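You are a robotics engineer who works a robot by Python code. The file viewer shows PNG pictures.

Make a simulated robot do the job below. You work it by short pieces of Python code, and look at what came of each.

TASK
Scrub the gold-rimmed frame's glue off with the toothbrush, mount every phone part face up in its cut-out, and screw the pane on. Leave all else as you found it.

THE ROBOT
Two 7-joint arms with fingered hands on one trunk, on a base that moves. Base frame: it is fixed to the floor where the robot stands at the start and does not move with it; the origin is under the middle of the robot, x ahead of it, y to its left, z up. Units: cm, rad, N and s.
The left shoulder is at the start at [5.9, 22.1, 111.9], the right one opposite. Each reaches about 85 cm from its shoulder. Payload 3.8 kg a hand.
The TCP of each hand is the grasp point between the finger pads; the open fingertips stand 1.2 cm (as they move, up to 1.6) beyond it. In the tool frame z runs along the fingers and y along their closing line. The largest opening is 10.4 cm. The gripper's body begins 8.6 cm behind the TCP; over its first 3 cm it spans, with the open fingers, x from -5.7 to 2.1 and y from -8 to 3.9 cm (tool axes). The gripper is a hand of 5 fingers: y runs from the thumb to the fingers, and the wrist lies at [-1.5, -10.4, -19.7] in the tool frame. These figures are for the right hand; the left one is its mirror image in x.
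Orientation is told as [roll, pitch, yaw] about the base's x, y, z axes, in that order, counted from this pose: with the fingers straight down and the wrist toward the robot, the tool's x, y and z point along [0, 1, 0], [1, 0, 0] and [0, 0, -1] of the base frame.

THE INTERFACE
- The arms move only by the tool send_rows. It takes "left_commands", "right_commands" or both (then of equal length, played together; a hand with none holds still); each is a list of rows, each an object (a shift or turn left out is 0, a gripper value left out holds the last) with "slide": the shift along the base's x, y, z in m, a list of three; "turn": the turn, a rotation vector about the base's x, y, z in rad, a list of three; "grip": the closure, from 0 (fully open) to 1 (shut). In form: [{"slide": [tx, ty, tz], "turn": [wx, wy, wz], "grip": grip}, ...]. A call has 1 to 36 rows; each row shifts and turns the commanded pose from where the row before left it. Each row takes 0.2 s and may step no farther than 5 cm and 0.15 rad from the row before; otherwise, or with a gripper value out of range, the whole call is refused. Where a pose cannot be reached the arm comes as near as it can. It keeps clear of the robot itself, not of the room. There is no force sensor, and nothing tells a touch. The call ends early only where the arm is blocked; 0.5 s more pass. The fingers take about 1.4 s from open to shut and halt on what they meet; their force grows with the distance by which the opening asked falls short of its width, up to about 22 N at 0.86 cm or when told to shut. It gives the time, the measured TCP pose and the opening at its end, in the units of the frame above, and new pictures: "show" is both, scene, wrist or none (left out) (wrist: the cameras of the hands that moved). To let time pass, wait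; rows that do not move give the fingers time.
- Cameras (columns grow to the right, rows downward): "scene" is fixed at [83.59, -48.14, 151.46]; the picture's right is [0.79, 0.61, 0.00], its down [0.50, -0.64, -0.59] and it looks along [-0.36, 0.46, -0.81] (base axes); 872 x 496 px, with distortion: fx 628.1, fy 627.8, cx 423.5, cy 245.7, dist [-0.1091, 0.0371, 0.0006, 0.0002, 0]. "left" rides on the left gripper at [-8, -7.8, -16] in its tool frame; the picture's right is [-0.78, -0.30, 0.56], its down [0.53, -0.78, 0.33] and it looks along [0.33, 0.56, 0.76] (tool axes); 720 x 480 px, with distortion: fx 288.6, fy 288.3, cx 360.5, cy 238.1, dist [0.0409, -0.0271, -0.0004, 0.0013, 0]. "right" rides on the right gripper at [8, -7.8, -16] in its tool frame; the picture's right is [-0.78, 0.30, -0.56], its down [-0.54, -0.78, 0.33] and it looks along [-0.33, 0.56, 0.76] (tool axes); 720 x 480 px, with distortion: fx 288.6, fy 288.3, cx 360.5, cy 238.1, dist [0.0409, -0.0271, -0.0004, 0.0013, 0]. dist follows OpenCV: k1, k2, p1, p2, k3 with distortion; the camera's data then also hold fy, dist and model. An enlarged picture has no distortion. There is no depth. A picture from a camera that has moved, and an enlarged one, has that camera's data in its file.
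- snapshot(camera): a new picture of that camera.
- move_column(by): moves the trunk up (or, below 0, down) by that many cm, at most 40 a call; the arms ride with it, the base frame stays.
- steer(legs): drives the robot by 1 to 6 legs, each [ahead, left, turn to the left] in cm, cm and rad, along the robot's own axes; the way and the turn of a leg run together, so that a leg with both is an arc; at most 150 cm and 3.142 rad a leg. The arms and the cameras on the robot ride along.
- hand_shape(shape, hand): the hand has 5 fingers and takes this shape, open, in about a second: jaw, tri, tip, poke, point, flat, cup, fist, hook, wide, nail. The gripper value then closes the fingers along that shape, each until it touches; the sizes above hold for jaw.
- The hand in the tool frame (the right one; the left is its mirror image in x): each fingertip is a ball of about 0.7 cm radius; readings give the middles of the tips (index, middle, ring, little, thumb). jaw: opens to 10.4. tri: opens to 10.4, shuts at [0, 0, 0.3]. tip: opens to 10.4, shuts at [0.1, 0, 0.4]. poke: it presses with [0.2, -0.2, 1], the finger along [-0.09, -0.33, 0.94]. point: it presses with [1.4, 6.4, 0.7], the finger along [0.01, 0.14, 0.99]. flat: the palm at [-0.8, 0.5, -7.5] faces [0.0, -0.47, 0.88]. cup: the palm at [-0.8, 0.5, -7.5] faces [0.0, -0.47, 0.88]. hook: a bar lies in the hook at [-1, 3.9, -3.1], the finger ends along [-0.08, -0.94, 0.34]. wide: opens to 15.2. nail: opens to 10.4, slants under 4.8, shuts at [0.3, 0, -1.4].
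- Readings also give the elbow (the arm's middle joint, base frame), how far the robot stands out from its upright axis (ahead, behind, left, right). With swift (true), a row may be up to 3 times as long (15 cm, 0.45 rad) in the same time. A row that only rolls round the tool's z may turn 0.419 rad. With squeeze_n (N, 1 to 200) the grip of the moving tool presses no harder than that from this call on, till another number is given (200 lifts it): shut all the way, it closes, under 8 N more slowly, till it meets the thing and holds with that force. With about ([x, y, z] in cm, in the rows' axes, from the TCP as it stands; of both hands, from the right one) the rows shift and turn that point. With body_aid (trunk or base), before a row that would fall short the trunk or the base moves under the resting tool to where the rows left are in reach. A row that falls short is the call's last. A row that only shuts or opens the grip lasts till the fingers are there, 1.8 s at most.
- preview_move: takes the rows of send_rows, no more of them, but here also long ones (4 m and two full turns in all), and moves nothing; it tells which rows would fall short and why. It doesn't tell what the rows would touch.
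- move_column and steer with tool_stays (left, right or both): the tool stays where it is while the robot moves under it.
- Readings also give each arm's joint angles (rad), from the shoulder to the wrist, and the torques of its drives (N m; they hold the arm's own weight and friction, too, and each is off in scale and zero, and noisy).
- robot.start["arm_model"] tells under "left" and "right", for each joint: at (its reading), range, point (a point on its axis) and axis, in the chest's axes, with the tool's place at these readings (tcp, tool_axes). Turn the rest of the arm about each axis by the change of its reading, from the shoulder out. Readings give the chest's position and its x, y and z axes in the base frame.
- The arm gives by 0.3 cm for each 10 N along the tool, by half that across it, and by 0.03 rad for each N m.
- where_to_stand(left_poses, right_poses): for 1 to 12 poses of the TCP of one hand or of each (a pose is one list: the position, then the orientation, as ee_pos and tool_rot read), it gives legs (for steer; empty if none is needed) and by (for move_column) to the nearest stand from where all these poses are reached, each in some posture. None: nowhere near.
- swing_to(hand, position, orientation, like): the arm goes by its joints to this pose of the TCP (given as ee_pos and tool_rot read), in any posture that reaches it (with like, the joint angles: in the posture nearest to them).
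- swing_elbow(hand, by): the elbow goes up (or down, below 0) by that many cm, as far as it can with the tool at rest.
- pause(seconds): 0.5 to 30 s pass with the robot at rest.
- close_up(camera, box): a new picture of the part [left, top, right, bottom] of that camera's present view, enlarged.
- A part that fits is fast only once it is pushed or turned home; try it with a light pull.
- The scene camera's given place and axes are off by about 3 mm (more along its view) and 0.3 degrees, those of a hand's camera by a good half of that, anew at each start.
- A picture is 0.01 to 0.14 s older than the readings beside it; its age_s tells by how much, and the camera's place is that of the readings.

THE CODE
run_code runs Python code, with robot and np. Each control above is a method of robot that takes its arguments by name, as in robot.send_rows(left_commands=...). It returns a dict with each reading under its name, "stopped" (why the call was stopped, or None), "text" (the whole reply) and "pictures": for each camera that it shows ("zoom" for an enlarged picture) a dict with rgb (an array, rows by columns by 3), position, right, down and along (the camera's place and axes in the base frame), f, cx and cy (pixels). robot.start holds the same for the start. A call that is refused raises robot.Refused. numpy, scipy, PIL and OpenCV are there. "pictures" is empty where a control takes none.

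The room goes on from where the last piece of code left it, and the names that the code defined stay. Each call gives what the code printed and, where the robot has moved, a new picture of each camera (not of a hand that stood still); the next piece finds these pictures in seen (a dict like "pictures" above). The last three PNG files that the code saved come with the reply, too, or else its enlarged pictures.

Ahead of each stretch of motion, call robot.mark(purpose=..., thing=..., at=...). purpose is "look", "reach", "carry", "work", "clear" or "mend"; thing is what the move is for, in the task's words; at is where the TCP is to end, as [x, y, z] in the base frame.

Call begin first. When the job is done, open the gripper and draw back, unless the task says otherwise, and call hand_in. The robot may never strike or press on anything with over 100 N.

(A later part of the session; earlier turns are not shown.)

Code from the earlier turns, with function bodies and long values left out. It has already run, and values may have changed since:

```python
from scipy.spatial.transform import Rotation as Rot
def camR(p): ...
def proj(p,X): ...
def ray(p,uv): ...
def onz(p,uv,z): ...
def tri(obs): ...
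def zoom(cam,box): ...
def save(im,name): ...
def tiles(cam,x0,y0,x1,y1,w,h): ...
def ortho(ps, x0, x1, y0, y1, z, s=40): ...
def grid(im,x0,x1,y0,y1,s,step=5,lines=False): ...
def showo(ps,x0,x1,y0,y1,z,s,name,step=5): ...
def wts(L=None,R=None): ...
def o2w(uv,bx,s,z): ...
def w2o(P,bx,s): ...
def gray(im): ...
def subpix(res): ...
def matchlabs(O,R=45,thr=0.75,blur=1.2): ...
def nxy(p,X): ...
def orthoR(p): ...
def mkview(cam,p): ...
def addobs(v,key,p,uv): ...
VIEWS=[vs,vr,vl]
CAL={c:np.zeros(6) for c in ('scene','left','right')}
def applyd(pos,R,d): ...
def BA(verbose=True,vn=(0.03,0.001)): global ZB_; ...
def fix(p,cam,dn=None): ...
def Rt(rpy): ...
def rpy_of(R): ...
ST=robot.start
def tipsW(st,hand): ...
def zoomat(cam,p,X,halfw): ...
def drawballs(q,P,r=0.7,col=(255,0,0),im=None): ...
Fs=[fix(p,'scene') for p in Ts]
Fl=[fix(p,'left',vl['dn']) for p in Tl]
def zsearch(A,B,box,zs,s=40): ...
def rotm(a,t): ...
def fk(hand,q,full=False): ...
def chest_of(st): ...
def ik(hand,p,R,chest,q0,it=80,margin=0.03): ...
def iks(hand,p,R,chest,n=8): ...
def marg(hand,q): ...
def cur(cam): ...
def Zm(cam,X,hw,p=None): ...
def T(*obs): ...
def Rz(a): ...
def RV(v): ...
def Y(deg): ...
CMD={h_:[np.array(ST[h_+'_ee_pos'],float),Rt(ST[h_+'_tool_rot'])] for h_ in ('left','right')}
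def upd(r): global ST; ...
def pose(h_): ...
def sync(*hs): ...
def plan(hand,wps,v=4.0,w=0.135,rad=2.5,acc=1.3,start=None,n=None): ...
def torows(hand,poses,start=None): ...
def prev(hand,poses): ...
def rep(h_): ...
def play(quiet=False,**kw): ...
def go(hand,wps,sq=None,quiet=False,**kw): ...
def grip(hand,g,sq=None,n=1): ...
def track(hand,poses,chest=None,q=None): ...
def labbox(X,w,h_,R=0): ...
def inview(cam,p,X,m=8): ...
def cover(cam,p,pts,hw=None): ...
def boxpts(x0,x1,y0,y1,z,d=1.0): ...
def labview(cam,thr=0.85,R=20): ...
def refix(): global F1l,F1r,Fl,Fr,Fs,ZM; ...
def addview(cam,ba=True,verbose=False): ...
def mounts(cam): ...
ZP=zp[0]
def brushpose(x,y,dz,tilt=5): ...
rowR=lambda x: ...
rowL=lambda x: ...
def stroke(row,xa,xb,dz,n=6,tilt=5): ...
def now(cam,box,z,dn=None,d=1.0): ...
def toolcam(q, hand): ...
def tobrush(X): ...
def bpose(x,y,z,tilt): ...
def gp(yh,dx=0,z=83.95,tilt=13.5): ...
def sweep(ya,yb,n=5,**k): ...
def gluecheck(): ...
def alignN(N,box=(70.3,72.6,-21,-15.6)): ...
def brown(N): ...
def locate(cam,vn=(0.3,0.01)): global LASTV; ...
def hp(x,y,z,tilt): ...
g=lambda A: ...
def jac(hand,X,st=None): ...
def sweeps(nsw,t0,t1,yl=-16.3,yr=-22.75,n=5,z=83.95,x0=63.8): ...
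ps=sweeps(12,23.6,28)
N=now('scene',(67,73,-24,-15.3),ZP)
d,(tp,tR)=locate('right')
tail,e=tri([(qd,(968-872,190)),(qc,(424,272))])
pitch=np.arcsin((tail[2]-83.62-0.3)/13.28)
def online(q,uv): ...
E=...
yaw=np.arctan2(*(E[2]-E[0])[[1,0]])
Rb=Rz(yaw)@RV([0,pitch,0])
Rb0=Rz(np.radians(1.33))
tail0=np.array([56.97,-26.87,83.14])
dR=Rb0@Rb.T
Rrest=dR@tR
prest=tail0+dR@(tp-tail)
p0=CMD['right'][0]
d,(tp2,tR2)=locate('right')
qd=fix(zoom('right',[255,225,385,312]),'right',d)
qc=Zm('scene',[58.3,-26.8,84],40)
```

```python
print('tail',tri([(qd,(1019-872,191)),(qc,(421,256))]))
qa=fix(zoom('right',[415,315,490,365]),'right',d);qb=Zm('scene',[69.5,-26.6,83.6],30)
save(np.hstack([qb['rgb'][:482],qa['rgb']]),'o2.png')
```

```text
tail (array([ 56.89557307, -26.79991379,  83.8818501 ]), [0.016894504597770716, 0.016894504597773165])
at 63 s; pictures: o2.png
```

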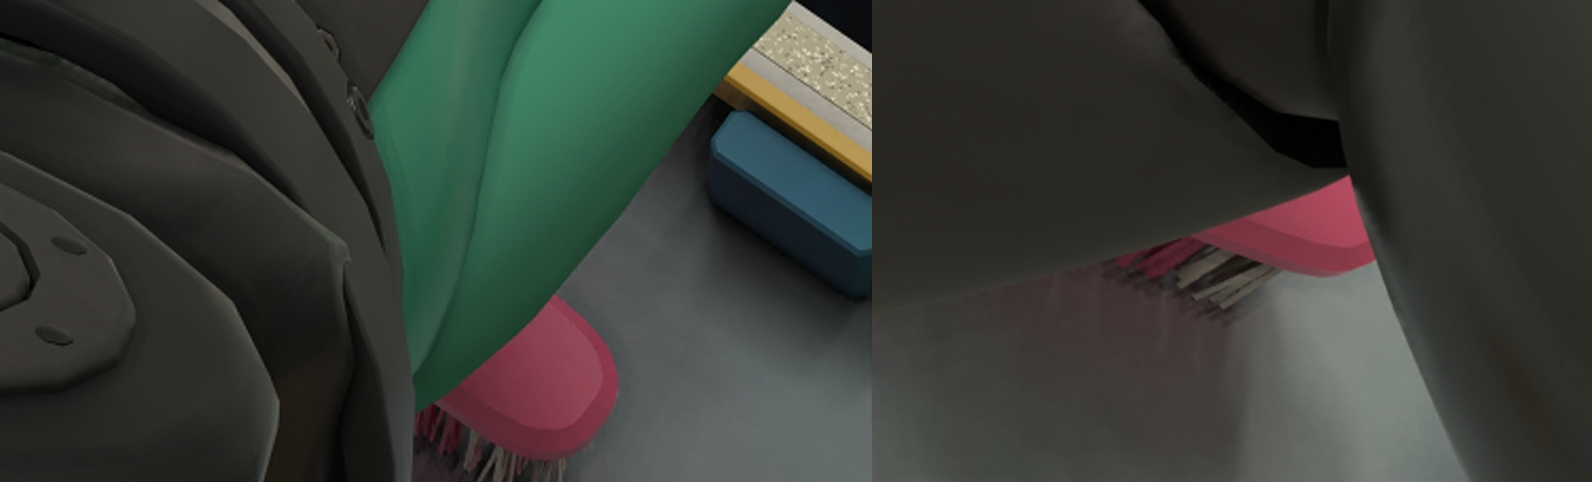

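```python
hc,e=tri([(qb,(556,426)),(qa,(1350-872,246))]);print(hc,e)
dy=np.mean([-26.87+26.80,-26.88-hc[1]]);print(dy)
assert abs(dy)<0.3
p0=CMD['right'][0]
go('right',[(p0+[0.05,dy,-0.55],None,1,0.5)])
grip('right',0.77)
p0=CMD['right'][0]
go('right',[(p0+[0.3,0,2.4],None,0.77,1.5),([68.9,-26.6,85.2],Y(91.3),0.77,2.5),([68.9,-26.6,84.4],Y(91.3),0.77,1.0)],rad=1.2)
d,(tp2,tR2)=locate('right');print(tp2.round(2),ST['right_fingertips'])
N=now('right',(56,72,-29,-24),83,d)
save(np.hstack([grid(ortho(F_,55,73,-30,-23,83.0,50),55,73,-30,-23,50,1) for F_ in (Fs,N)]),'o2.png')
```

```text
[ 69.9142231  -26.77272803  82.93982865] [0.041378339152547794, 0.04137833915255807]
-0.0886359845090876
right t 63.9 pos [ 61.98 -26.53  82.75] err [-0.12 -0.    0.02] [ 0.004  0.    -0.001] open 0.65 q [ 1.    0.83 -0.74  1.29  1.79 -1.79 -1.1 ] elb [38.61, -42.5, 99.23]
right t 65.4 pos [ 61.98 -26.71  82.57] err [-0.12 -0.18 -0.16] [ 0.007 -0.001 -0.001] open 2.76 q [ 1.    0.83 -0.74  1.29  1.79 -1.79 -1.1 ] elb [38.39, -42.15, 99.31]
tips [[0.84, 1.88, 0.3], [-0.95, 1.87, 0.32], [-2.56, -0.59, -5.75], [-3.68, -0.78, -6.44], [0.03, -1.93, 0.31]]
right t 67.7 pos [ 68.94 -26.54  84.14] err [ 0.04  0.06 -0.26] [ 0.003  0.001 -0.   ] open 2.65 q [ 1.    0.84 -0.67  1.36  1.67 -1.57 -1.28] elb [38.65, -42.88, 99.78]
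right 16 labels, mean off [0.055 0.242 0.   ] sd [0.032 0.05  0.   ]
[ 68.96 -26.57  84.21] [[0.84, 1.88, 0.3], [-0.86, 1.94, 0.29], [-2.58, -0.72, -5.46], [-3.63, -0.84, -6.19], [0.03, -1.93, 0.31]]
at 68 s; pictures: scene, right, o2.png
```

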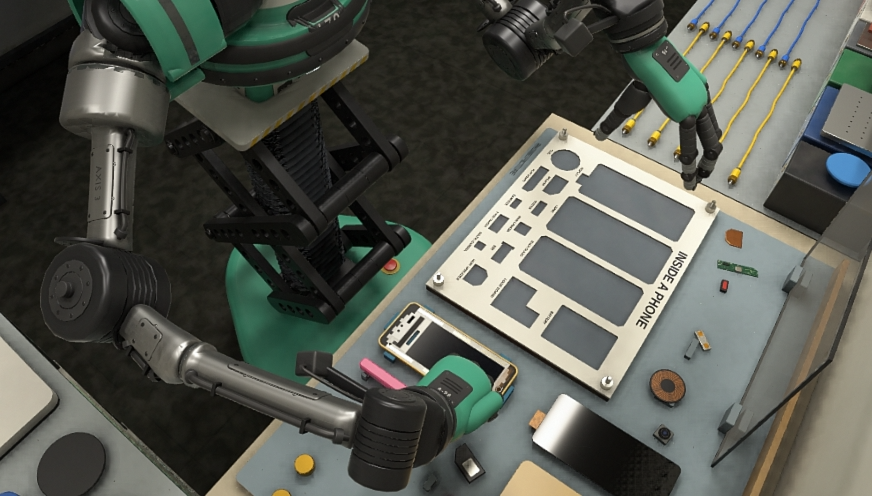

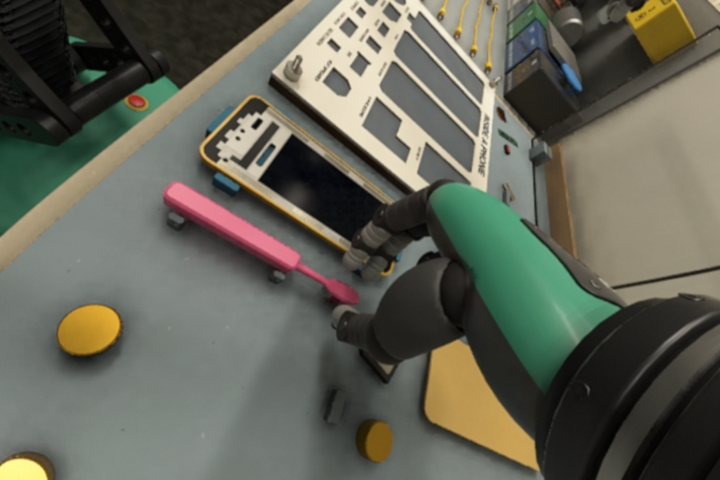

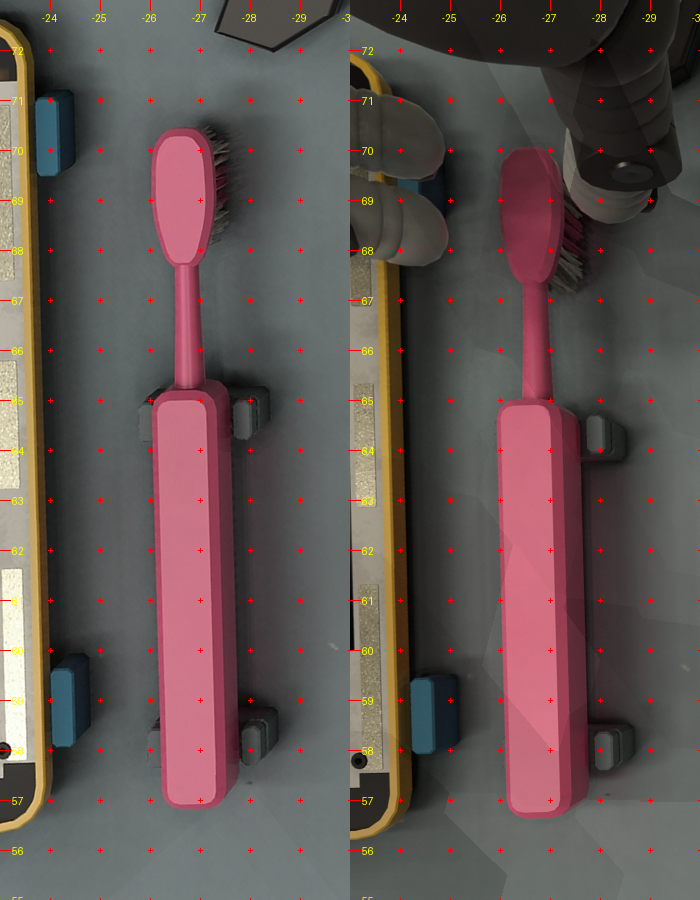

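```python
robot.mark(purpose='mend',thing='toothbrush',at=[68.95,-26.52,83])
go('right',[([68.95,-26.55,83.12],Y(91.3),0.77,0.8)])
grip('right',1.0,n=2)
d,(tg,tgR)=locate('right');print(tg.round(2));VIEWS.append(LASTV);BRcmd=(CMD['right'][0].copy(),CMD['right'][1].copy())
save(zoom('right',[260,220,420,340])['rgb'],'z.png')
robot.mark(purpose='carry',thing='toothbrush',at=[70.7,-22.2,84.5])
p0=CMD['right'][0]
go('right',[(p0+[0,0,1.8],None,1,1.2),([70.7,-22.2,84.9],RV([0,0.02,0])@Y(91.3),1,2),([70.7,-22.2,84.5],None,1,1)],rad=1)
d,(tp2,tR2)=locate('right');print(tp2.round(2));VIEWS.append(LASTV)
qd=fix(zoom('right',[140,160,400,340]),'right',d);qc=Zm('scene',[60,-22.3,84],40)
save(np.hstack([qc['rgb'][:482],qd['rgb']]),'o2.png')
```

```text
right t 68.5 pos [ 68.88 -26.59  82.73] err [-0.07 -0.04 -0.39] [ 0.003  0.001 -0.   ] open 2.65 q [ 0.99  0.83 -0.67  1.34  1.66 -1.56 -1.31] elb [38.24, -42.4, 99.24]
right t 70.0 pos [ 68.84 -26.63  82.71] err [-0.11 -0.08 -0.41] [ 0.003  0.001 -0.   ] open 0.81 q [ 0.99  0.83 -0.67  1.34  1.66 -1.56 -1.31] elb [37.99, -42.41, 99.32]
tips [[0.88, 0.77, 0.41], [-0.9, 0.73, 0.37], [-2.52, -0.68, -5.71], [-3.61, -0.78, -6.42], [0.13, -1.37, 0.18]]
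right 14 labels, mean off [ 0.025 -0.17   0.   ] sd [0.07  0.038 0.   ]
[ 68.94 -26.6   82.87]
right t 71.3 pos [ 70.71 -22.17  84.34] err [ 0.01  0.03 -0.16] [0.002 0.005 0.001] open 0.55 q [ 1.1   0.73 -0.74  1.29  1.64 -1.56 -1.22] elb [41.13, -40.21, 99.59]
right 16 labels, mean off [0.043 0.012 0.   ] sd [0.039 0.034 0.   ]
[ 70.84 -22.16  84.31]
at 71 s; pictures: scene, right, z.png, o2.png
```

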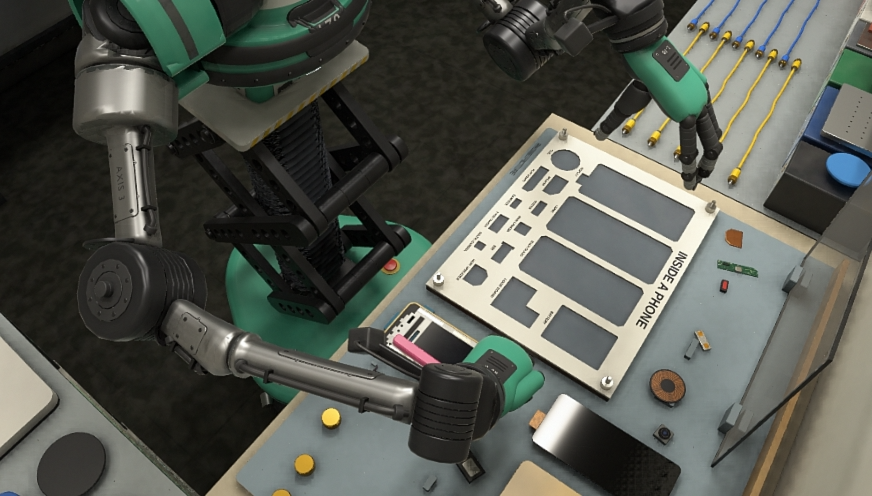

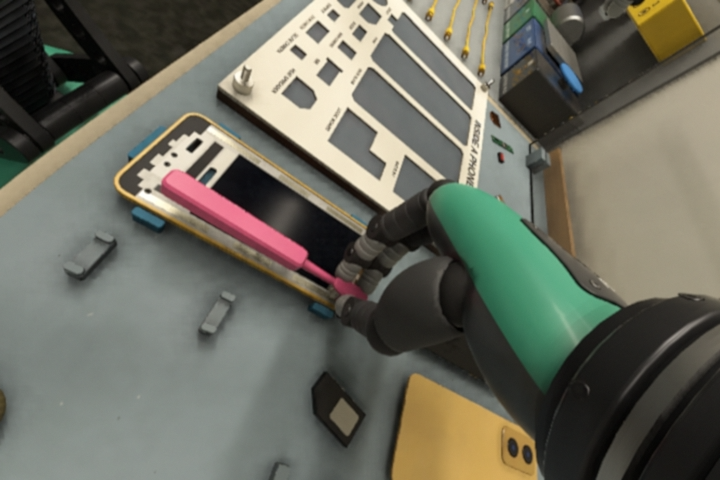

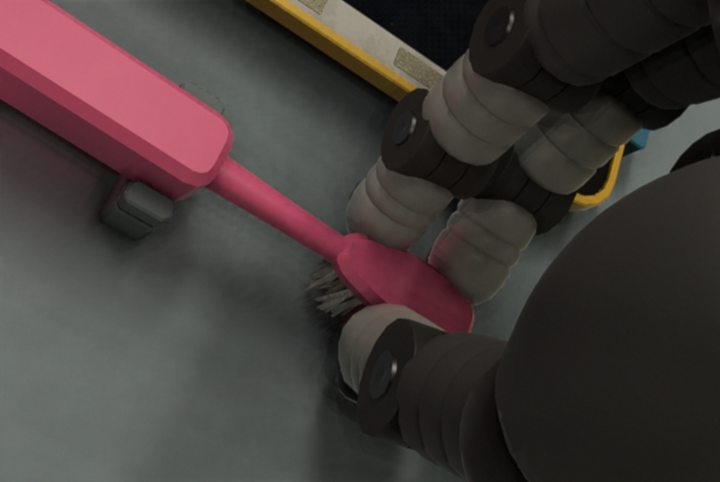

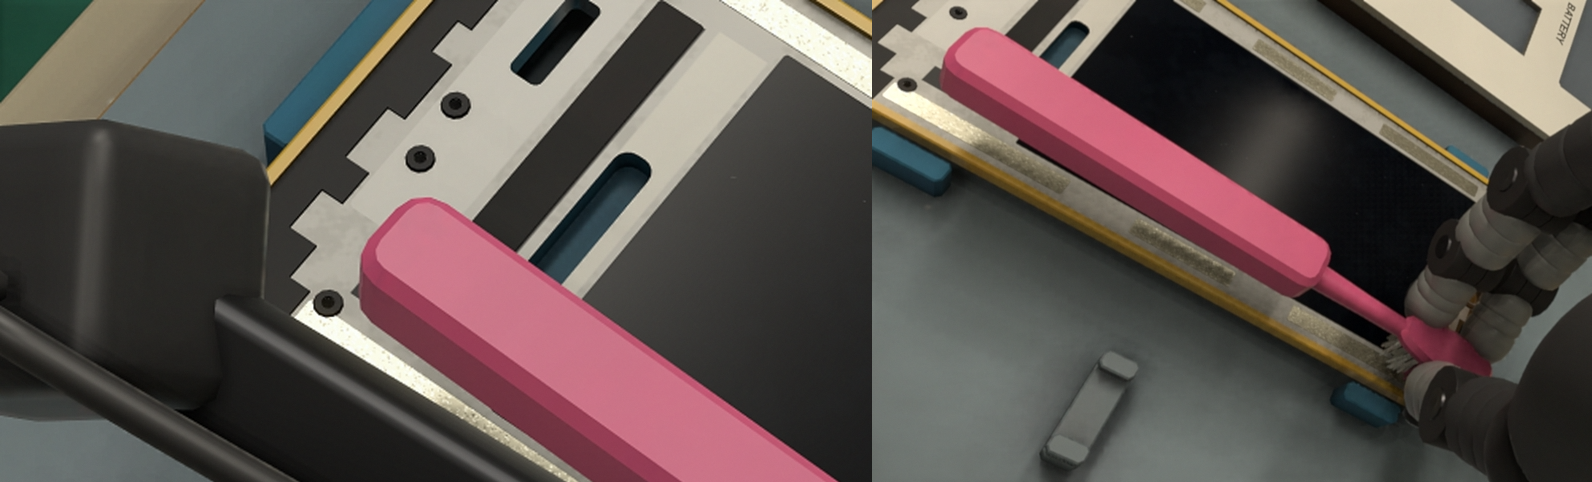

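```python
tail,e=tri([(qd,(961-872,51)),(qc,(392,232))]);print(tail,e,ST['right_fingertips'])
print(onz(qd,[(1404-872,323),(1486-872,367)],84.3).round(2))
def sweeps2(nsw,z,yl=-16.75,yr=-22.5,n=5,x0=70.7,tilt=1.15):
    y=CMD['right'][0][1];ys=[]
    for k in range(nsw):
        yb=yl if y<-19.5 else yr
        ys+=list(y+(yb-y)*(1-np.cos(np.pi*np.arange(1,n+1)/n))/2);y=yb
    return [hp(x0-(y+17)*0.023,y,z,tilt) for y in ys]
robot.mark(purpose='work',thing="frame's glue",at=[70.8,-22.5,83.6])
ps=plan('right',[hp(70.75,-22.2,83.62,1.15)+(0.5,)])+sweeps2(6,83.62)
play(right=ps);print(ST['right_joint torques'],ST['right_fingertips'])
d,(tp2,tR2)=locate('right');print(tp2.round(2))
qd=fix(zoom('right',[140,160,400,340]),'right',d);save(qd['rgb'],'z.png')
save(Zm('left',[71,-17,82.3],40)['rgb'],'z2.png')
```

```text
[ 58.53884286 -22.47518131  84.59407966] [0.05695439350627256, 0.05695439350628149] [[0.91, 0.68, 0.48], [-0.79, 0.91, 0.4], [-2.45, -0.49, -6.52], [-3.69, -0.63, -7.08], [0.04, -1.29, 0.25]]
[[ 69.27 -22.35  84.3 ]
 [ 71.74 -22.2   84.3 ]]
right t 78.1 pos [ 70.76 -22.26  83.58] err [-0.07  0.24 -0.04] [0.006 0.001 0.001] open 0.55 q [ 1.07  0.72 -0.72  1.28  1.62 -1.57 -1.24] elb [41.06, -40.06, 99.23]
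[15.62, 2.44, 8.13, 2.79, 0.3, -0.04, -0.04] [[0.91, 0.77, 0.39], [-0.95, 0.67, 0.3], [-2.51, -0.46, -6.48], [-3.69, -0.59, -7.1], [0.11, -1.29, 0.19]]
right 13 labels, mean off [-0.029  0.402  0.   ] sd [0.064 0.05  0.   ]
[ 70.79 -22.35  83.66]
at 78 s; pictures: scene, right, z.png, z2.png
```

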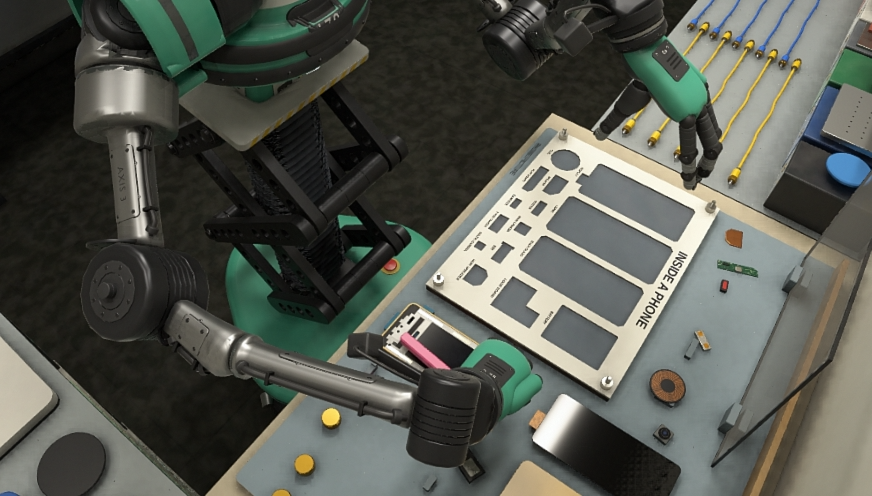

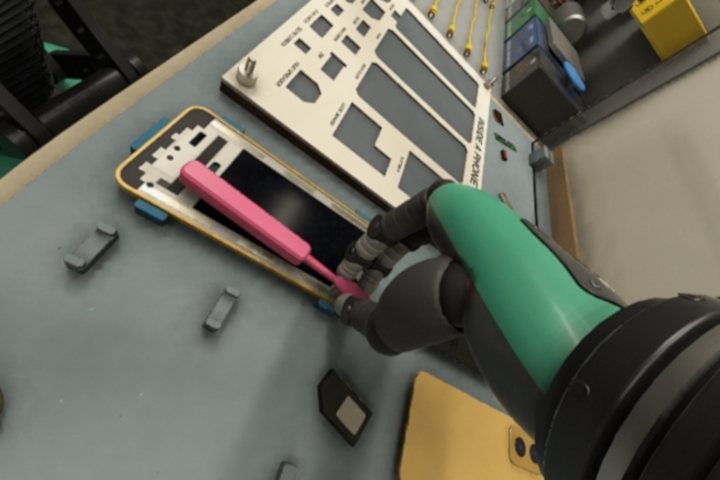

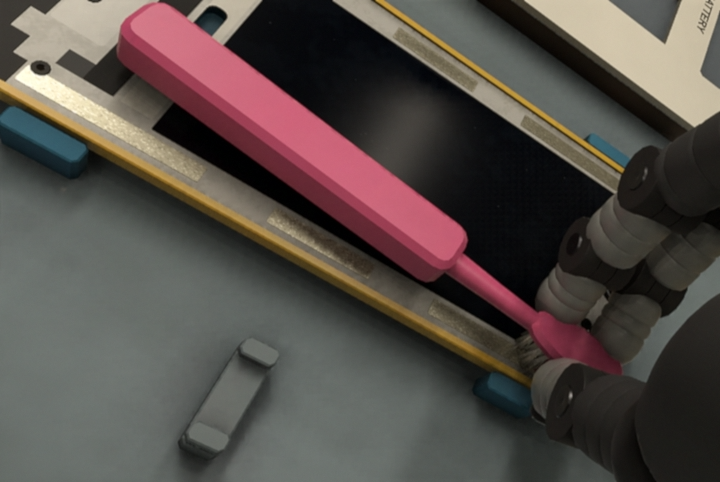

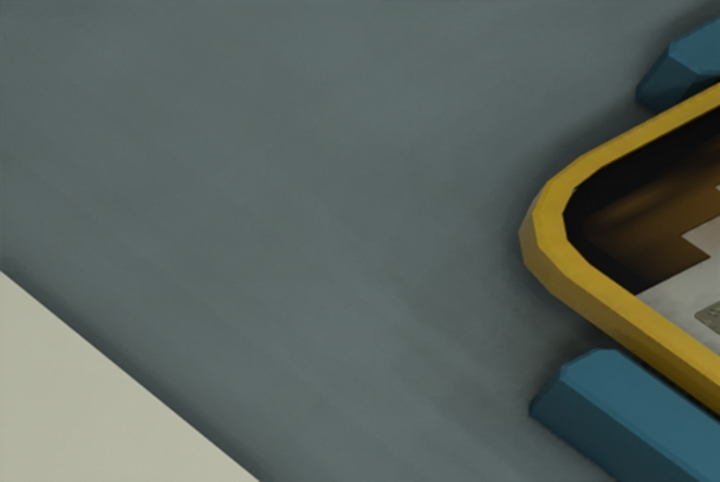

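```python
def rep(h_):
    p,R=pose(h_);e=p-CMD[h_][0];er=Rot.from_matrix(R@CMD[h_][1].T).as_rotvec()
    print(h_,'t',ST['t'],'pos',p.round(2),'err',e.round(2),er.round(3),'open',ST[h_+'_opening'],'q',np.round(ST[h_+'_joint angles'],2),'elb',ST[h_+'_elbow'],'tau',ST[h_+'_joint torques'])
VN=(0.08,0.0025)
labview.__defaults__=(0.85,34)
ps=plan('left',[([73,32,96],Y(-90),0.7)]);print(len(ps),prev('left',ps))
o=track('left',ps);print(max(e for _,e in o),o[-1][0].round(2))
robot.mark(purpose='clear',thing='board',at=[73,32,96])
play(left=ps)
dl,(tl_,tlR)=locate('left');VIEWS.append(LASTV);BA(vn=VN);refix()
NL=now('left',(67,73,-24,-15.3),ZP,dl)
save(np.vstack([ortho(Fl,69,73,-24.3,-15.3,ZP,110),ortho(NL,69,73,-24.3,-15.3,ZP,110)]),'o2.png')
```

```text
15 every row is in reach
0.00020552562664610037 [ 1.25  0.63 -0.34  1.04  1.38 -1.98 -1.33]
left t 81.7 pos [72.98 31.92 96.07] err [-0.02 -0.08  0.07] [ 0.002  0.004 -0.001] open 3.09 q [ 1.31  0.72 -0.52  1.04  1.54 -1.9  -1.32] elb [43.43, 40.1, 104.71] tau [16.26, 4.77, 5.68, 3.26, 0.74, 0.14, -0.2]
left 18 labels, mean off [-0.262  0.246  0.   ] sd [0.025 0.037 0.   ]
scene [-0.3014 -0.5623 -0.2914  0.0032 -0.0055 -0.0026] +- [0.1022 0.1023 0.1527 0.0008 0.0012 0.0012]
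left [-0.0672  0.1259  0.2297 -0.0033  0.0005  0.0012] +- [0.0856 0.073  0.1016 0.0016 0.0014 0.0015]
right [ 0.0243  0.1555  0.041  -0.0016 -0.0008 -0.0021] +- [0.0706 0.0766 0.0966 0.0011 0.001  0.0013]
zb 82.32131641135625 0.12433800165636018 rms 0.33625792064371
{'cFR': [82.8, -12.31, 82.32], 'cNR': [55.77, -13.05, 82.32], 'pFR': [81.57, -11.14, 83.2], 'pNR': [56.93, -11.82, 83.21], 'sFR': [81.55, -11.13, 84.32], 'sNR': [56.93, -11.82, 84.32]}
at 82 s; pictures: scene, left, o2.png
```

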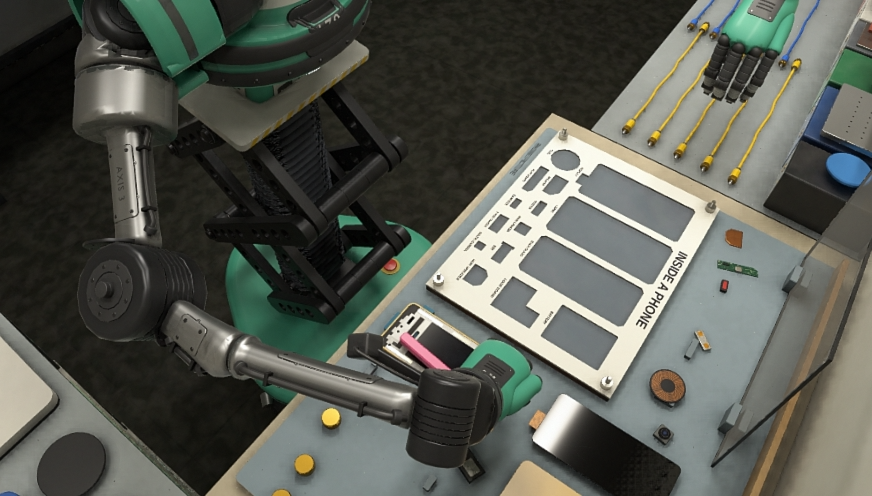

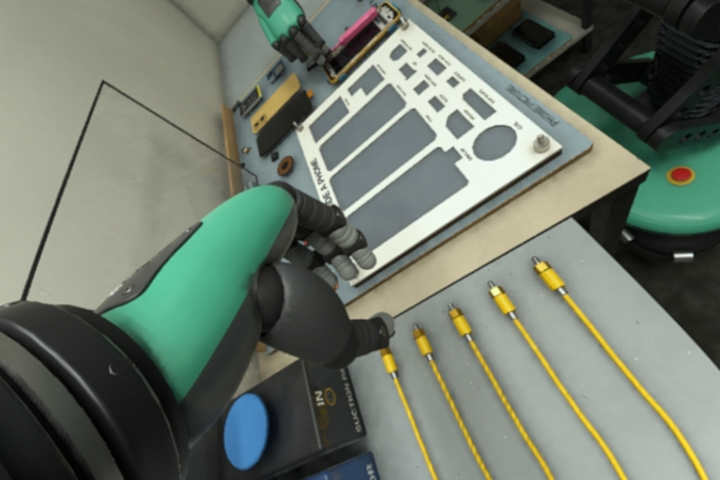

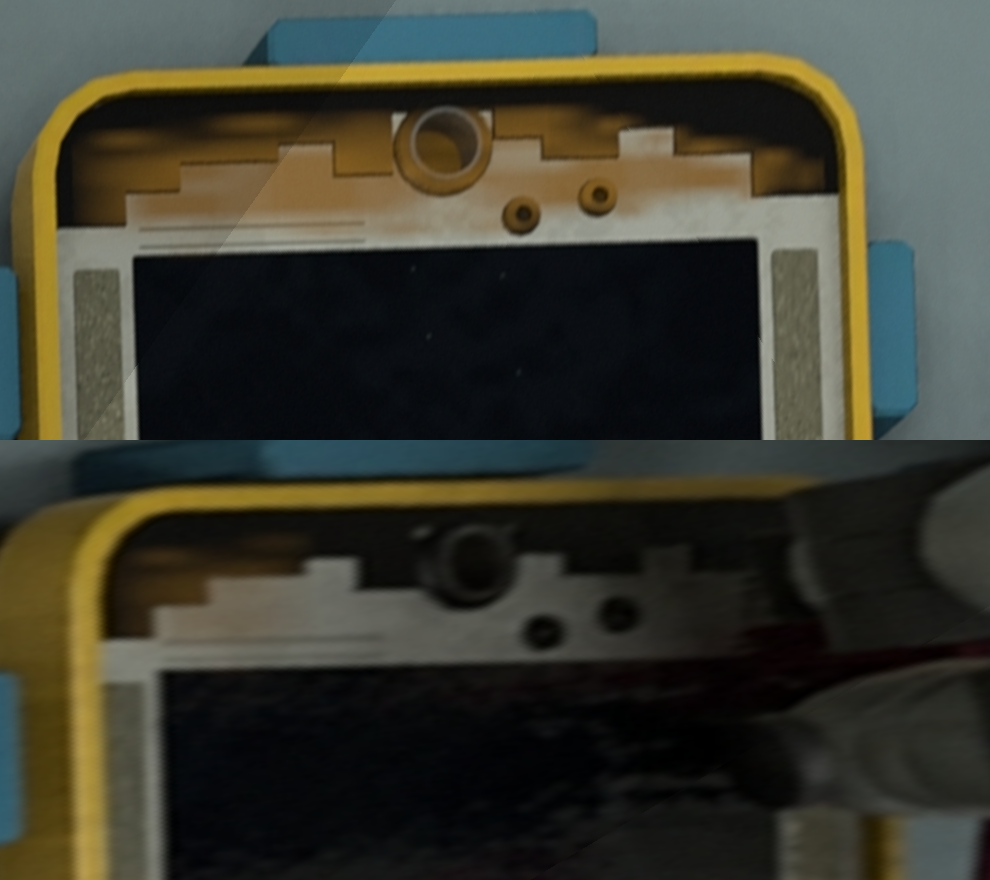

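```python
ZP=ZB_-0.21
def seg(ya,yb,n,z,x0=70.7): return [hp(x0-(y+17)*0.023,y,z,1.15) for y in ya+(yb-ya)*(1-np.cos(np.pi*np.arange(1,n+1)/n))/2]
robot.mark(purpose='work',thing="frame's glue",at=[70.7,-16.4,83.5])
ps=[]
for k in range(3): ps+=seg(-22.6,-20.8,3,83.55)+seg(-20.8,-22.7,3,83.55)
ps+=seg(-22.7,-16.3,5,83.48)
for k in range(5): ps+=seg(-16.3,-18.3,3,83.45)+seg(-18.3,-16.25,3,83.45)
ps+=seg(-16.25,-22.5,5,83.5)
play(right=ps)
p0=CMD['right'][0]
robot.mark(purpose='carry',thing='toothbrush',at=[69,-26.5,84.3])
go('right',[(p0+[0,0,1.4],None,1,1.2),([69.0,-26.5,84.9],Y(91.3),1,2)],rad=1)
NL=now('left',(67,73,-24,-15.3),ZP,dl)
d,(tp2,tR2)=locate('right');VIEWS.append(LASTV);print(tp2.round(2))
NS=now('scene',(69,73,-24,-15.3),ZP)
save(np.vstack([ortho(NL,69,73,-24.3,-15.3,ZP,110),ortho(NS,69,73,-24.3,-15.3,ZP,110)]),'o2.png')
```

```text
right t 94.3 pos [ 70.82 -22.32  83.3 ] err [-0.01  0.18 -0.2 ] [0.003 0.003 0.001] open 0.77 q [ 1.07  0.72 -0.73  1.28  1.62 -1.56 -1.24] elb [40.89, -39.79, 99.45] tau [17.38, 2.41, 8.78, 2.99, 0.63, 0.22, -0.05]
right t 95.6 pos [ 69.   -26.47  84.74] err [ 0.    0.03 -0.16] [ 0.004  0.002 -0.   ] open 0.72 q [ 1.02  0.83 -0.66  1.36  1.67 -1.58 -1.28] elb [38.81, -42.4, 99.82] tau [16.62, 2.5, 9.68, 3.31, 0.91, 0.15, 0.0]
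right 17 labels, mean off [-0.018  0.332  0.   ] sd [0.068 0.06  0.   ]
[ 69.03 -26.56  84.68]
at 96 s; pictures: scene, right, o2.png
```

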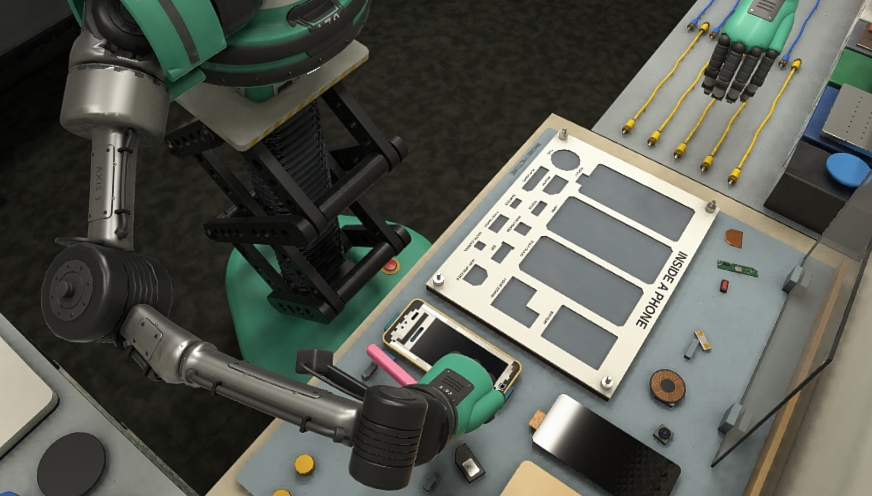

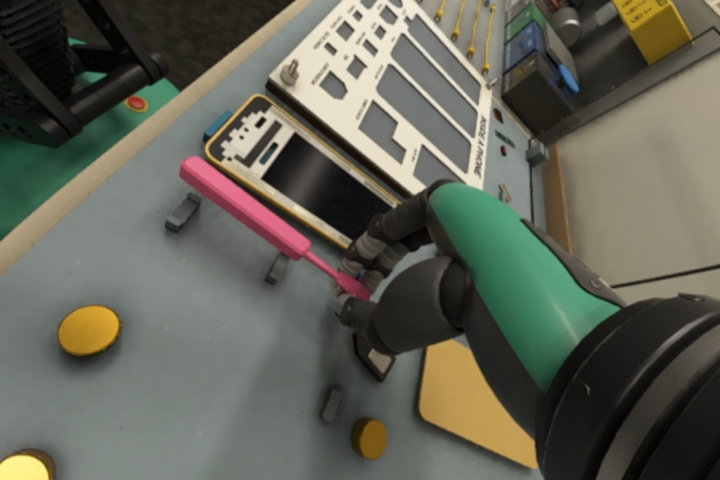

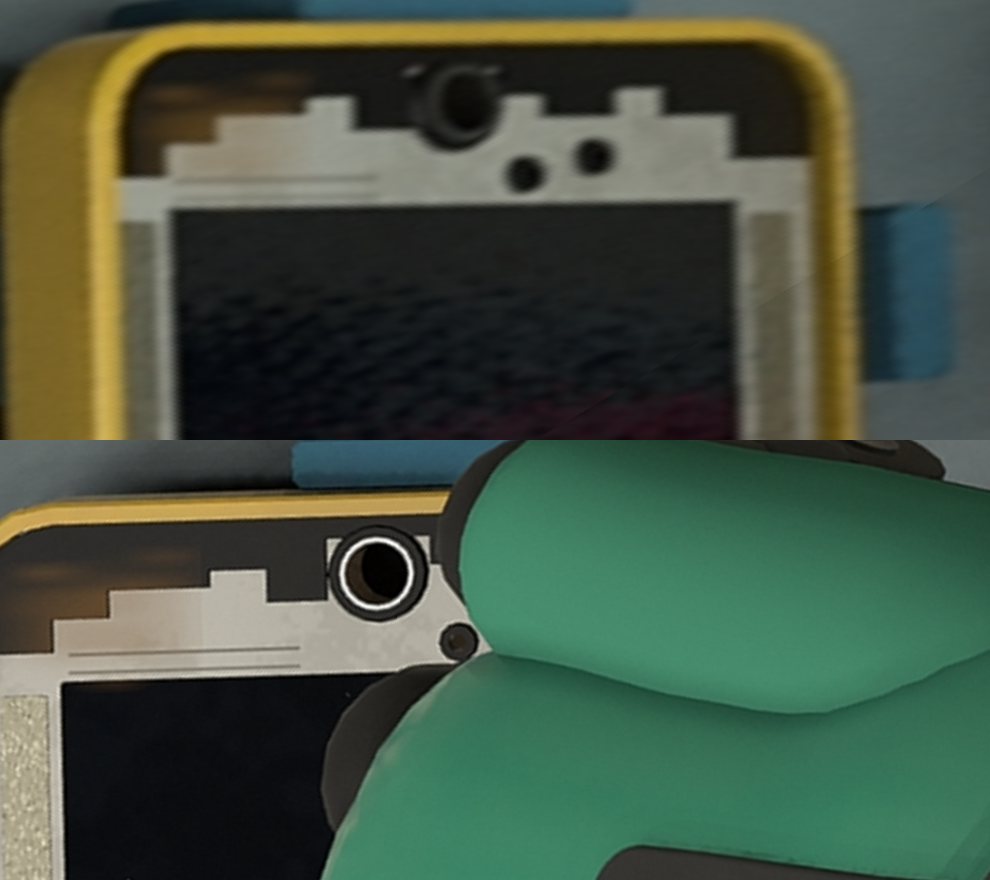

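```python
a=Zm('scene',[60,-19,82],72);b=Zm('left',[64.5,-16,82],60);c=fix(zoom('right',[190,80,400,260]),'right',d)
save(a['rgb'],'z.png');save(b['rgb'],'z2.png');save(c['rgb'],'o2.png')
```

```text
at 96 s; pictures: z.png, z2.png, o2.png
```

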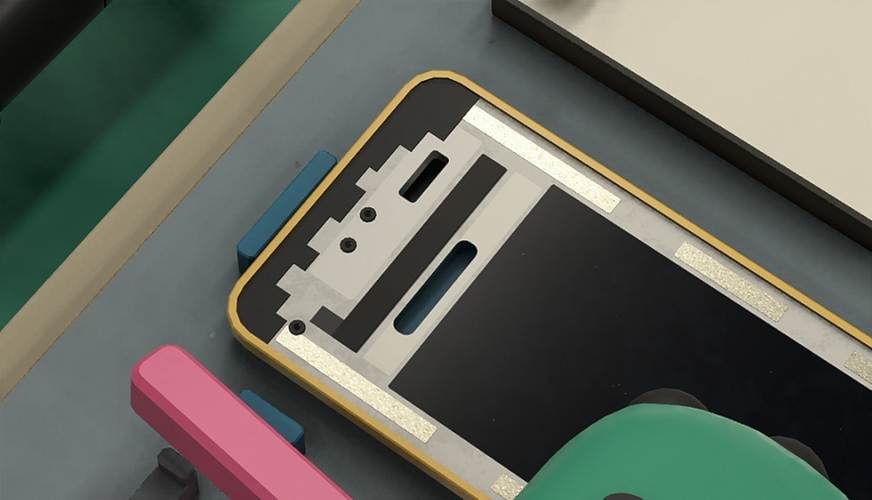

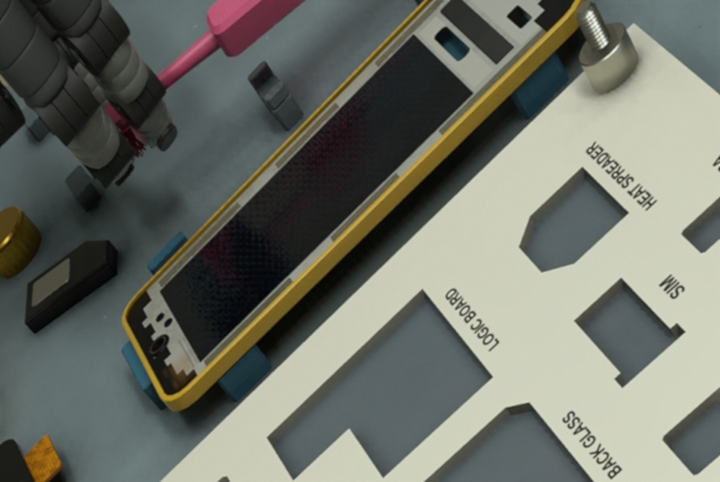

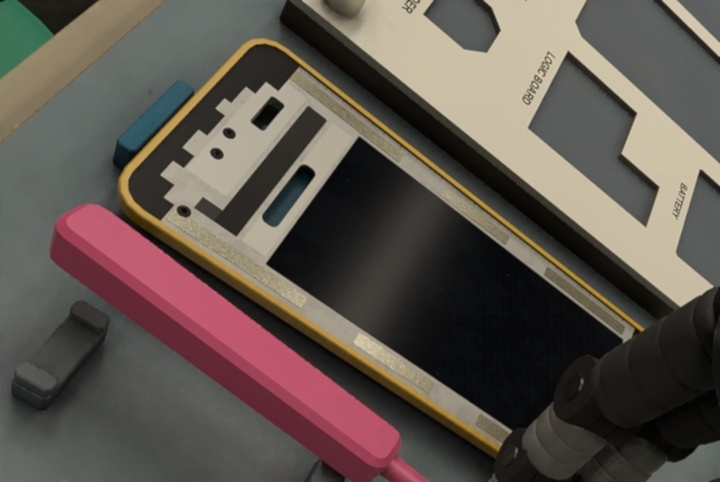

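```python
bl=fix({**b,**{k:v for k,v in cur('left').items() if k in('position','right','down','along')}},'left',dl)
print('NL',T((a,(556,184)),(c,(358,138)),(bl,(471,94))))
print('NR',T((a,(388,386)),(c,(266,263)),(bl,(416,35))))
print('FL',T((c,(622,340)),(bl,(201,360))))
print('lug near-left top',onz(bl,[(513,95),(553,57),(567,80)],82.0).round(2))
e=fix(zoom('left',[322,62,362,89]),'left',dl);f=fix(zoom('left',[372,8,412,35]),'left',dl)
save(np.hstack([e['rgb'],f['rgb']]),'z.png')
save(np.hstack([grid(ortho(F_,54,75,-26,-13,82.0,50),54,75,-26,-13,50,1) for F_ in (Fs,F1r)]),'o2.png')
```

```text
NL ([60.1, -16.33, 82.51], [0.1, 0.15, 0.15])
NR ([60.15, -21.92, 82.19], [0.04, 0.07, 0.11])
FL ([70.87, -16.1, 82.47], [0.11, 0.11])
lug near-left top [[ 59.34 -15.63  82.  ]
 [ 57.9  -15.63  82.  ]
 [ 58.05 -14.19  82.  ]]
at 96 s; pictures: z.png, o2.png
```

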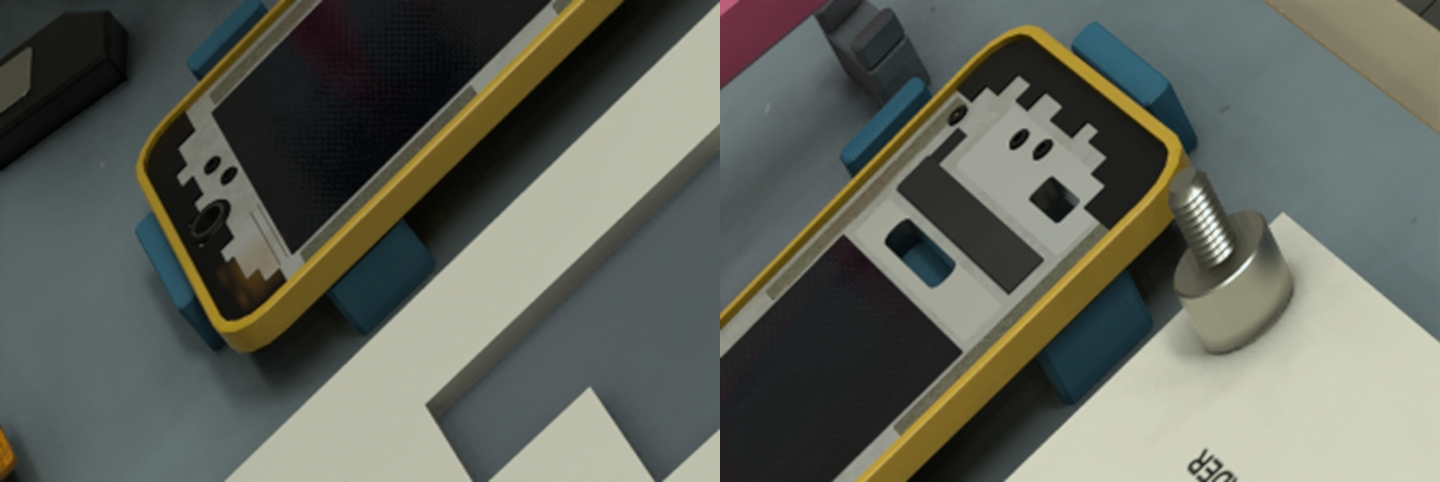

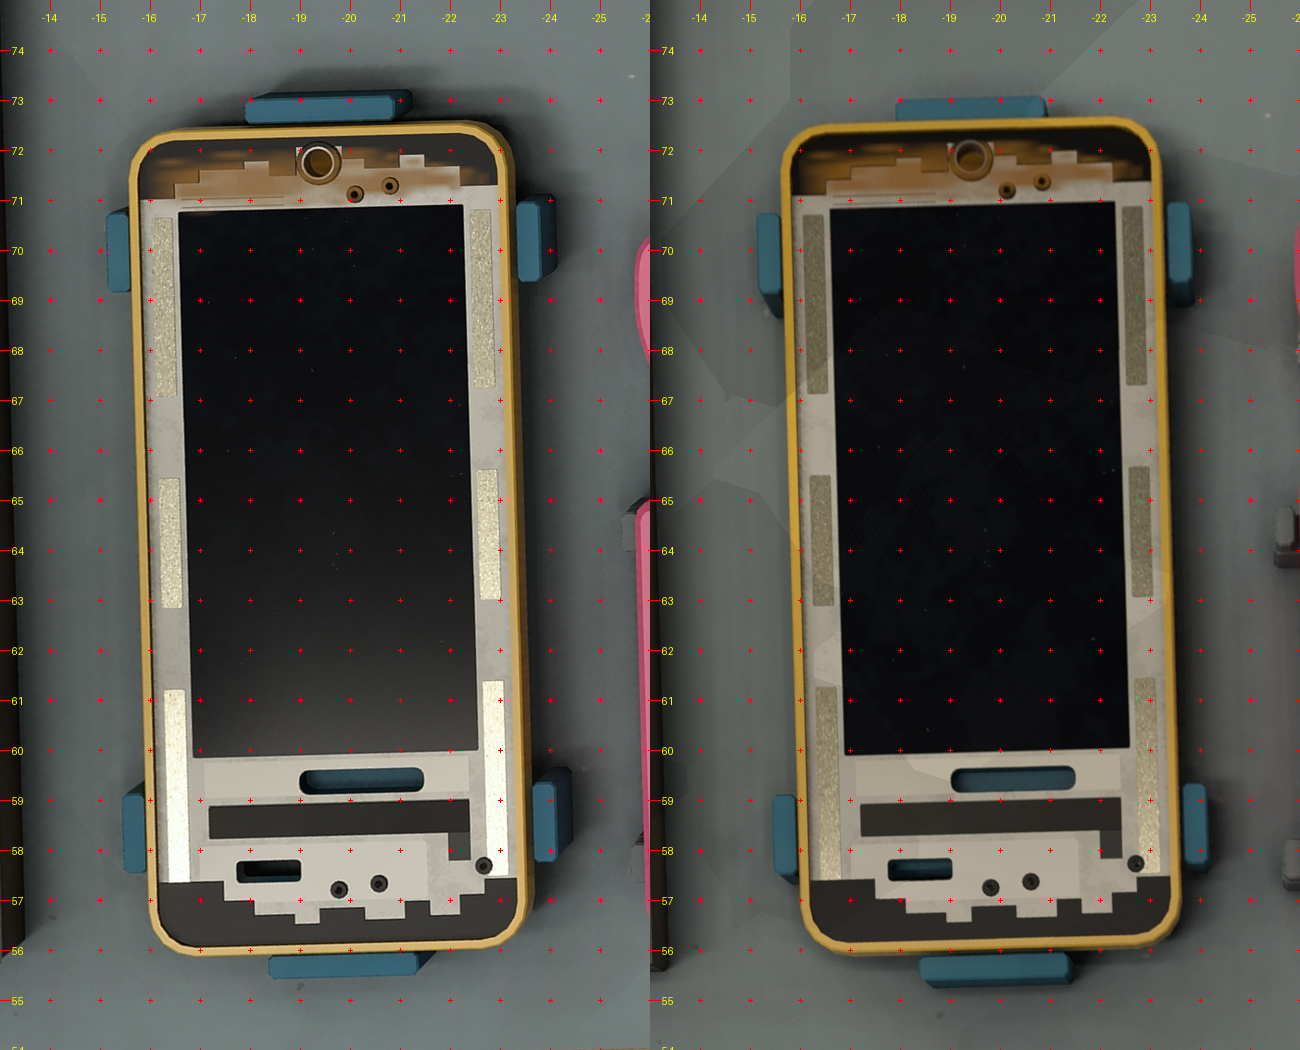

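```python
VL=[v for v in VIEWS if v['cam']=='left'][-1];dl=VL['dn']
def Zh(cam,X,hw,dn):
    return fix(zoomat(cam,cur(cam),X,hw),cam,dn)
qa=Zh('right',[67,-26.4,84.5],70,d);qb=Zh('left',[66.5,-26.3,84.5],22,dl);qc=Zh('right',[58,-25.5,85],50,d);qe=Zm('scene',[58,-25.3,85],36)
save(np.vstack([np.hstack([qa['rgb'],qb['rgb']]),np.hstack([qc['rgb'],qe['rgb'][:482,:720]])]),'z.png')
print(ST['right_fingertips'])
```

```text
[[0.88, 0.88, 0.37], [-0.93, 0.71, 0.27], [-2.51, -0.46, -6.48], [-3.69, -0.59, -7.1], [0.12, -1.2, 0.24]]
at 96 s; pictures: z.png
```

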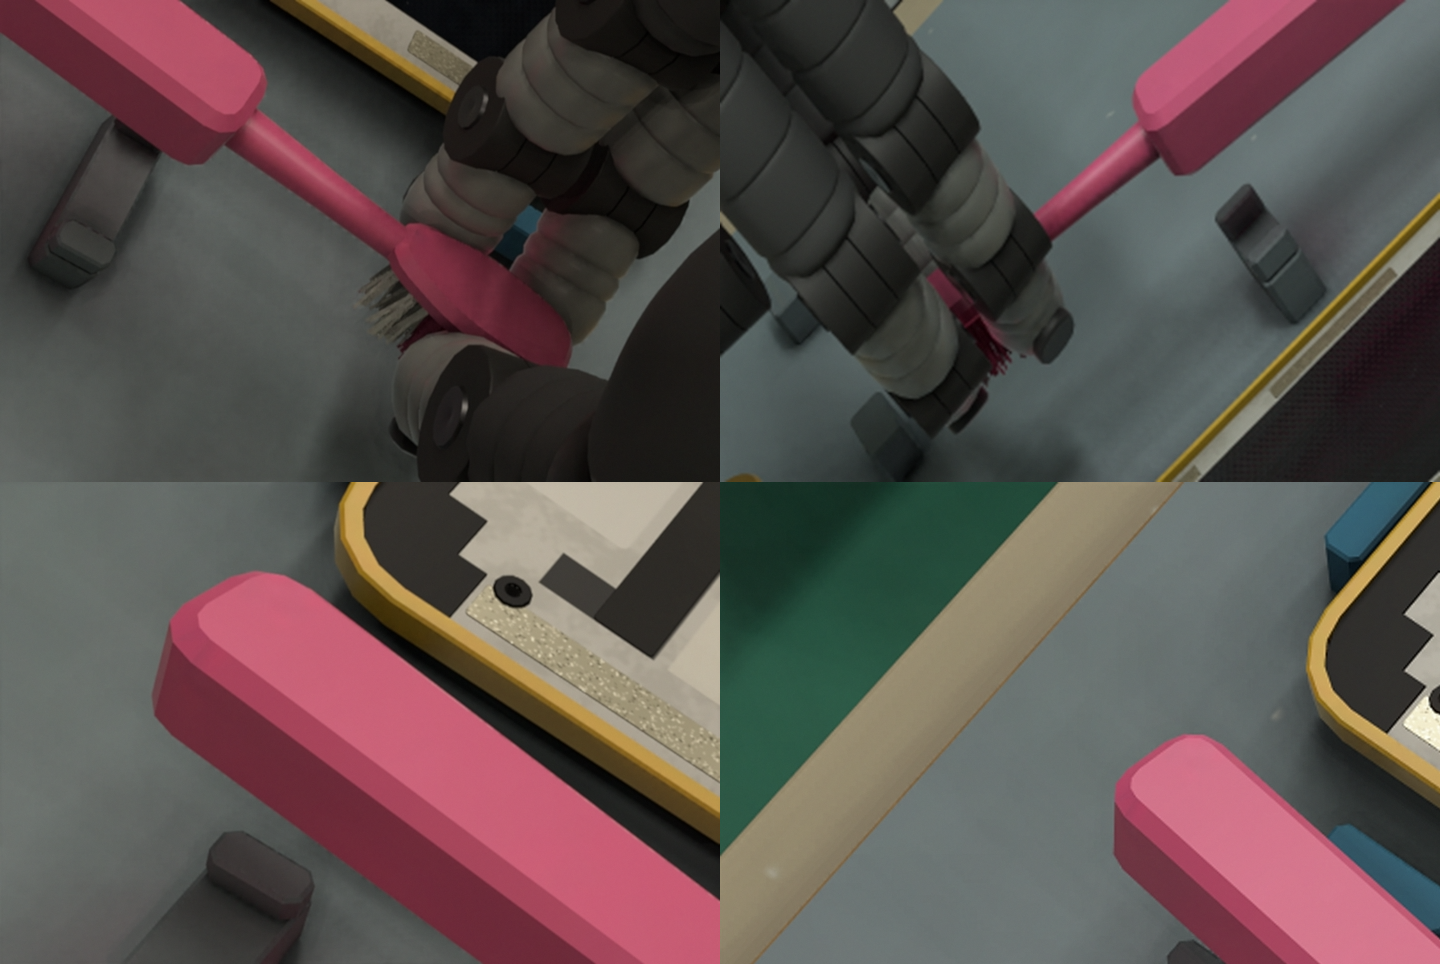

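```python
hf,e1=tri([(qa,(242,100)),(qb,(1143-720,101))]);tail,e2=tri([(qc,(219,596-482)),(qe,(1152-720,760-482))])
print(hf,e1,tail,e2,np.linalg.norm(hf-tail))
u=(hf-tail)/np.linalg.norm(hf-tail);print('yaw,pitch',np.degrees([np.arctan2(u[1],u[0]),-np.arcsin(u[2])]))
for roll in (-10,0,10):
    Rb=Rz(np.arctan2(u[1],u[0]))@RV([0,-np.arcsin(u[2]),0])@RV([np.radians(roll),0,0])
    P=tail+np.array([[10.75,0,-.3],[13.28,0,-.3],[11.05,-.55,-1.62],[11.05,.55,-1.62],[13.3,.55,-1.62],[12.2,0,-1.62],[7.9,-.63,-.2],[7.9,-.63,-1.05],[7.9,.63,-.2],[7.9,.63,-1.05]])@Rb.T
    print(roll,proj(qa,P[[0,1,2,6,7]]).round().tolist(),(proj(qb,P[[8,9]])+[720,0]).round().tolist(),P[5].round(2))
print(tp2,tipsW(ST,'right').round(2))
```

```text
[ 64.75675592 -26.14443894  84.94980312] [0.001046042841208433, 0.0010460428411932044] [ 56.71111289 -25.16042791  84.35310034] [0.0035132738237984365, 0.0035132738238170054] 8.127527528181655
yaw,pitch [-6.97285011 -4.21030122]
-10 [[400.0, 239.0], [555.0, 356.0], [350.0, 325.0], [195.0, 131.0], [166.0, 163.0]] [[1171.0, 126.0], [1197.0, 170.0]] [ 68.87 -26.93  83.66]
0 [[402.0, 236.0], [556.0, 352.0], [356.0, 311.0], [193.0, 132.0], [170.0, 156.0]] [[1168.0, 121.0], [1196.0, 170.0]] [ 68.91 -26.65  83.63]
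10 [[404.0, 233.0], [558.0, 349.0], [364.0, 294.0], [192.0, 133.0], [176.0, 147.0]] [[1164.0, 115.0], [1194.0, 168.0]] [ 68.94 -26.37  83.66]
[ 69.03208111 -26.56363634  84.6793871 ] [[ 68.1  -25.61  84.38]
 [ 69.91 -25.74  84.47]
 [ 71.53 -26.9   91.21]
 [ 72.72 -27.01  91.83]
 [ 68.91 -27.67  84.5 ]]
at 96 s; pictures: none, as the robot has not moved
```

```python
BA(vn=(0.15,0.005),verbose=False)
for cam in ('right','left'):
    vs_=[v for v in VIEWS if v['cam']==cam and len(v['obs'])>=8]
    D=np.array([v['dn'] for v in vs_]);print(cam,len(vs_),'cam reading sd',D.std(0).round(4))
    M=[];M0=[]
    for v in vs_:
        pos,R=applyd(v['pos'],v['R'],CAL[cam]+v['dn']);p,Q=v['tcp']
        M.append((pos,R,p,Q));M0.append(np.r_[Q.T@(v['pos']-p),Rot.from_matrix(v['R']@Q).as_rotvec()])
    mR=Rot.from_matrix([R@Q for pos,R,p,Q in M]).mean().as_matrix()
    mp=np.mean([(R.T@mR).T@(pos-p) for pos,R,p,Q in M],0)
    E=np.array([np.r_[pos-R.T@mR@mp-p,Rot.from_matrix(R.T@mR@Q.T).as_rotvec()] for pos,R,p,Q in M])
    print(' tcp reading sd',E.std(0).round(4),'mount',mp.round(2));print(' nominal mount',np.mean(M0,0).round(3),np.std(M0,0).round(3))
print(ZB_)
```

```text
right 8 cam reading sd [0.0405 0.0374 0.0571 0.0007 0.0006 0.0009]
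 tcp reading sd [0.0678 0.0757 0.0591 0.0007 0.0012 0.0008] mount [  7.96  -7.79 -15.88]
 nominal mount [  8.068  -7.711 -15.952   0.674  -0.671  -2.507] [0.091 0.095 0.067 0.002 0.001 0.001]
left 3 cam reading sd [0.0211 0.0213 0.0578 0.0002 0.0001 0.0003]
 tcp reading sd [0.0485 0.0433 0.0564 0.0015 0.001  0.0002] mount [ -7.76  -7.68 -15.89]
 nominal mount [ -7.972  -7.754 -16.074   0.674   0.673   2.506] [0.08  0.119 0.014 0.002 0.001 0.001]
82.36012979846193
at 96 s; pictures: none, as the robot has not moved
```

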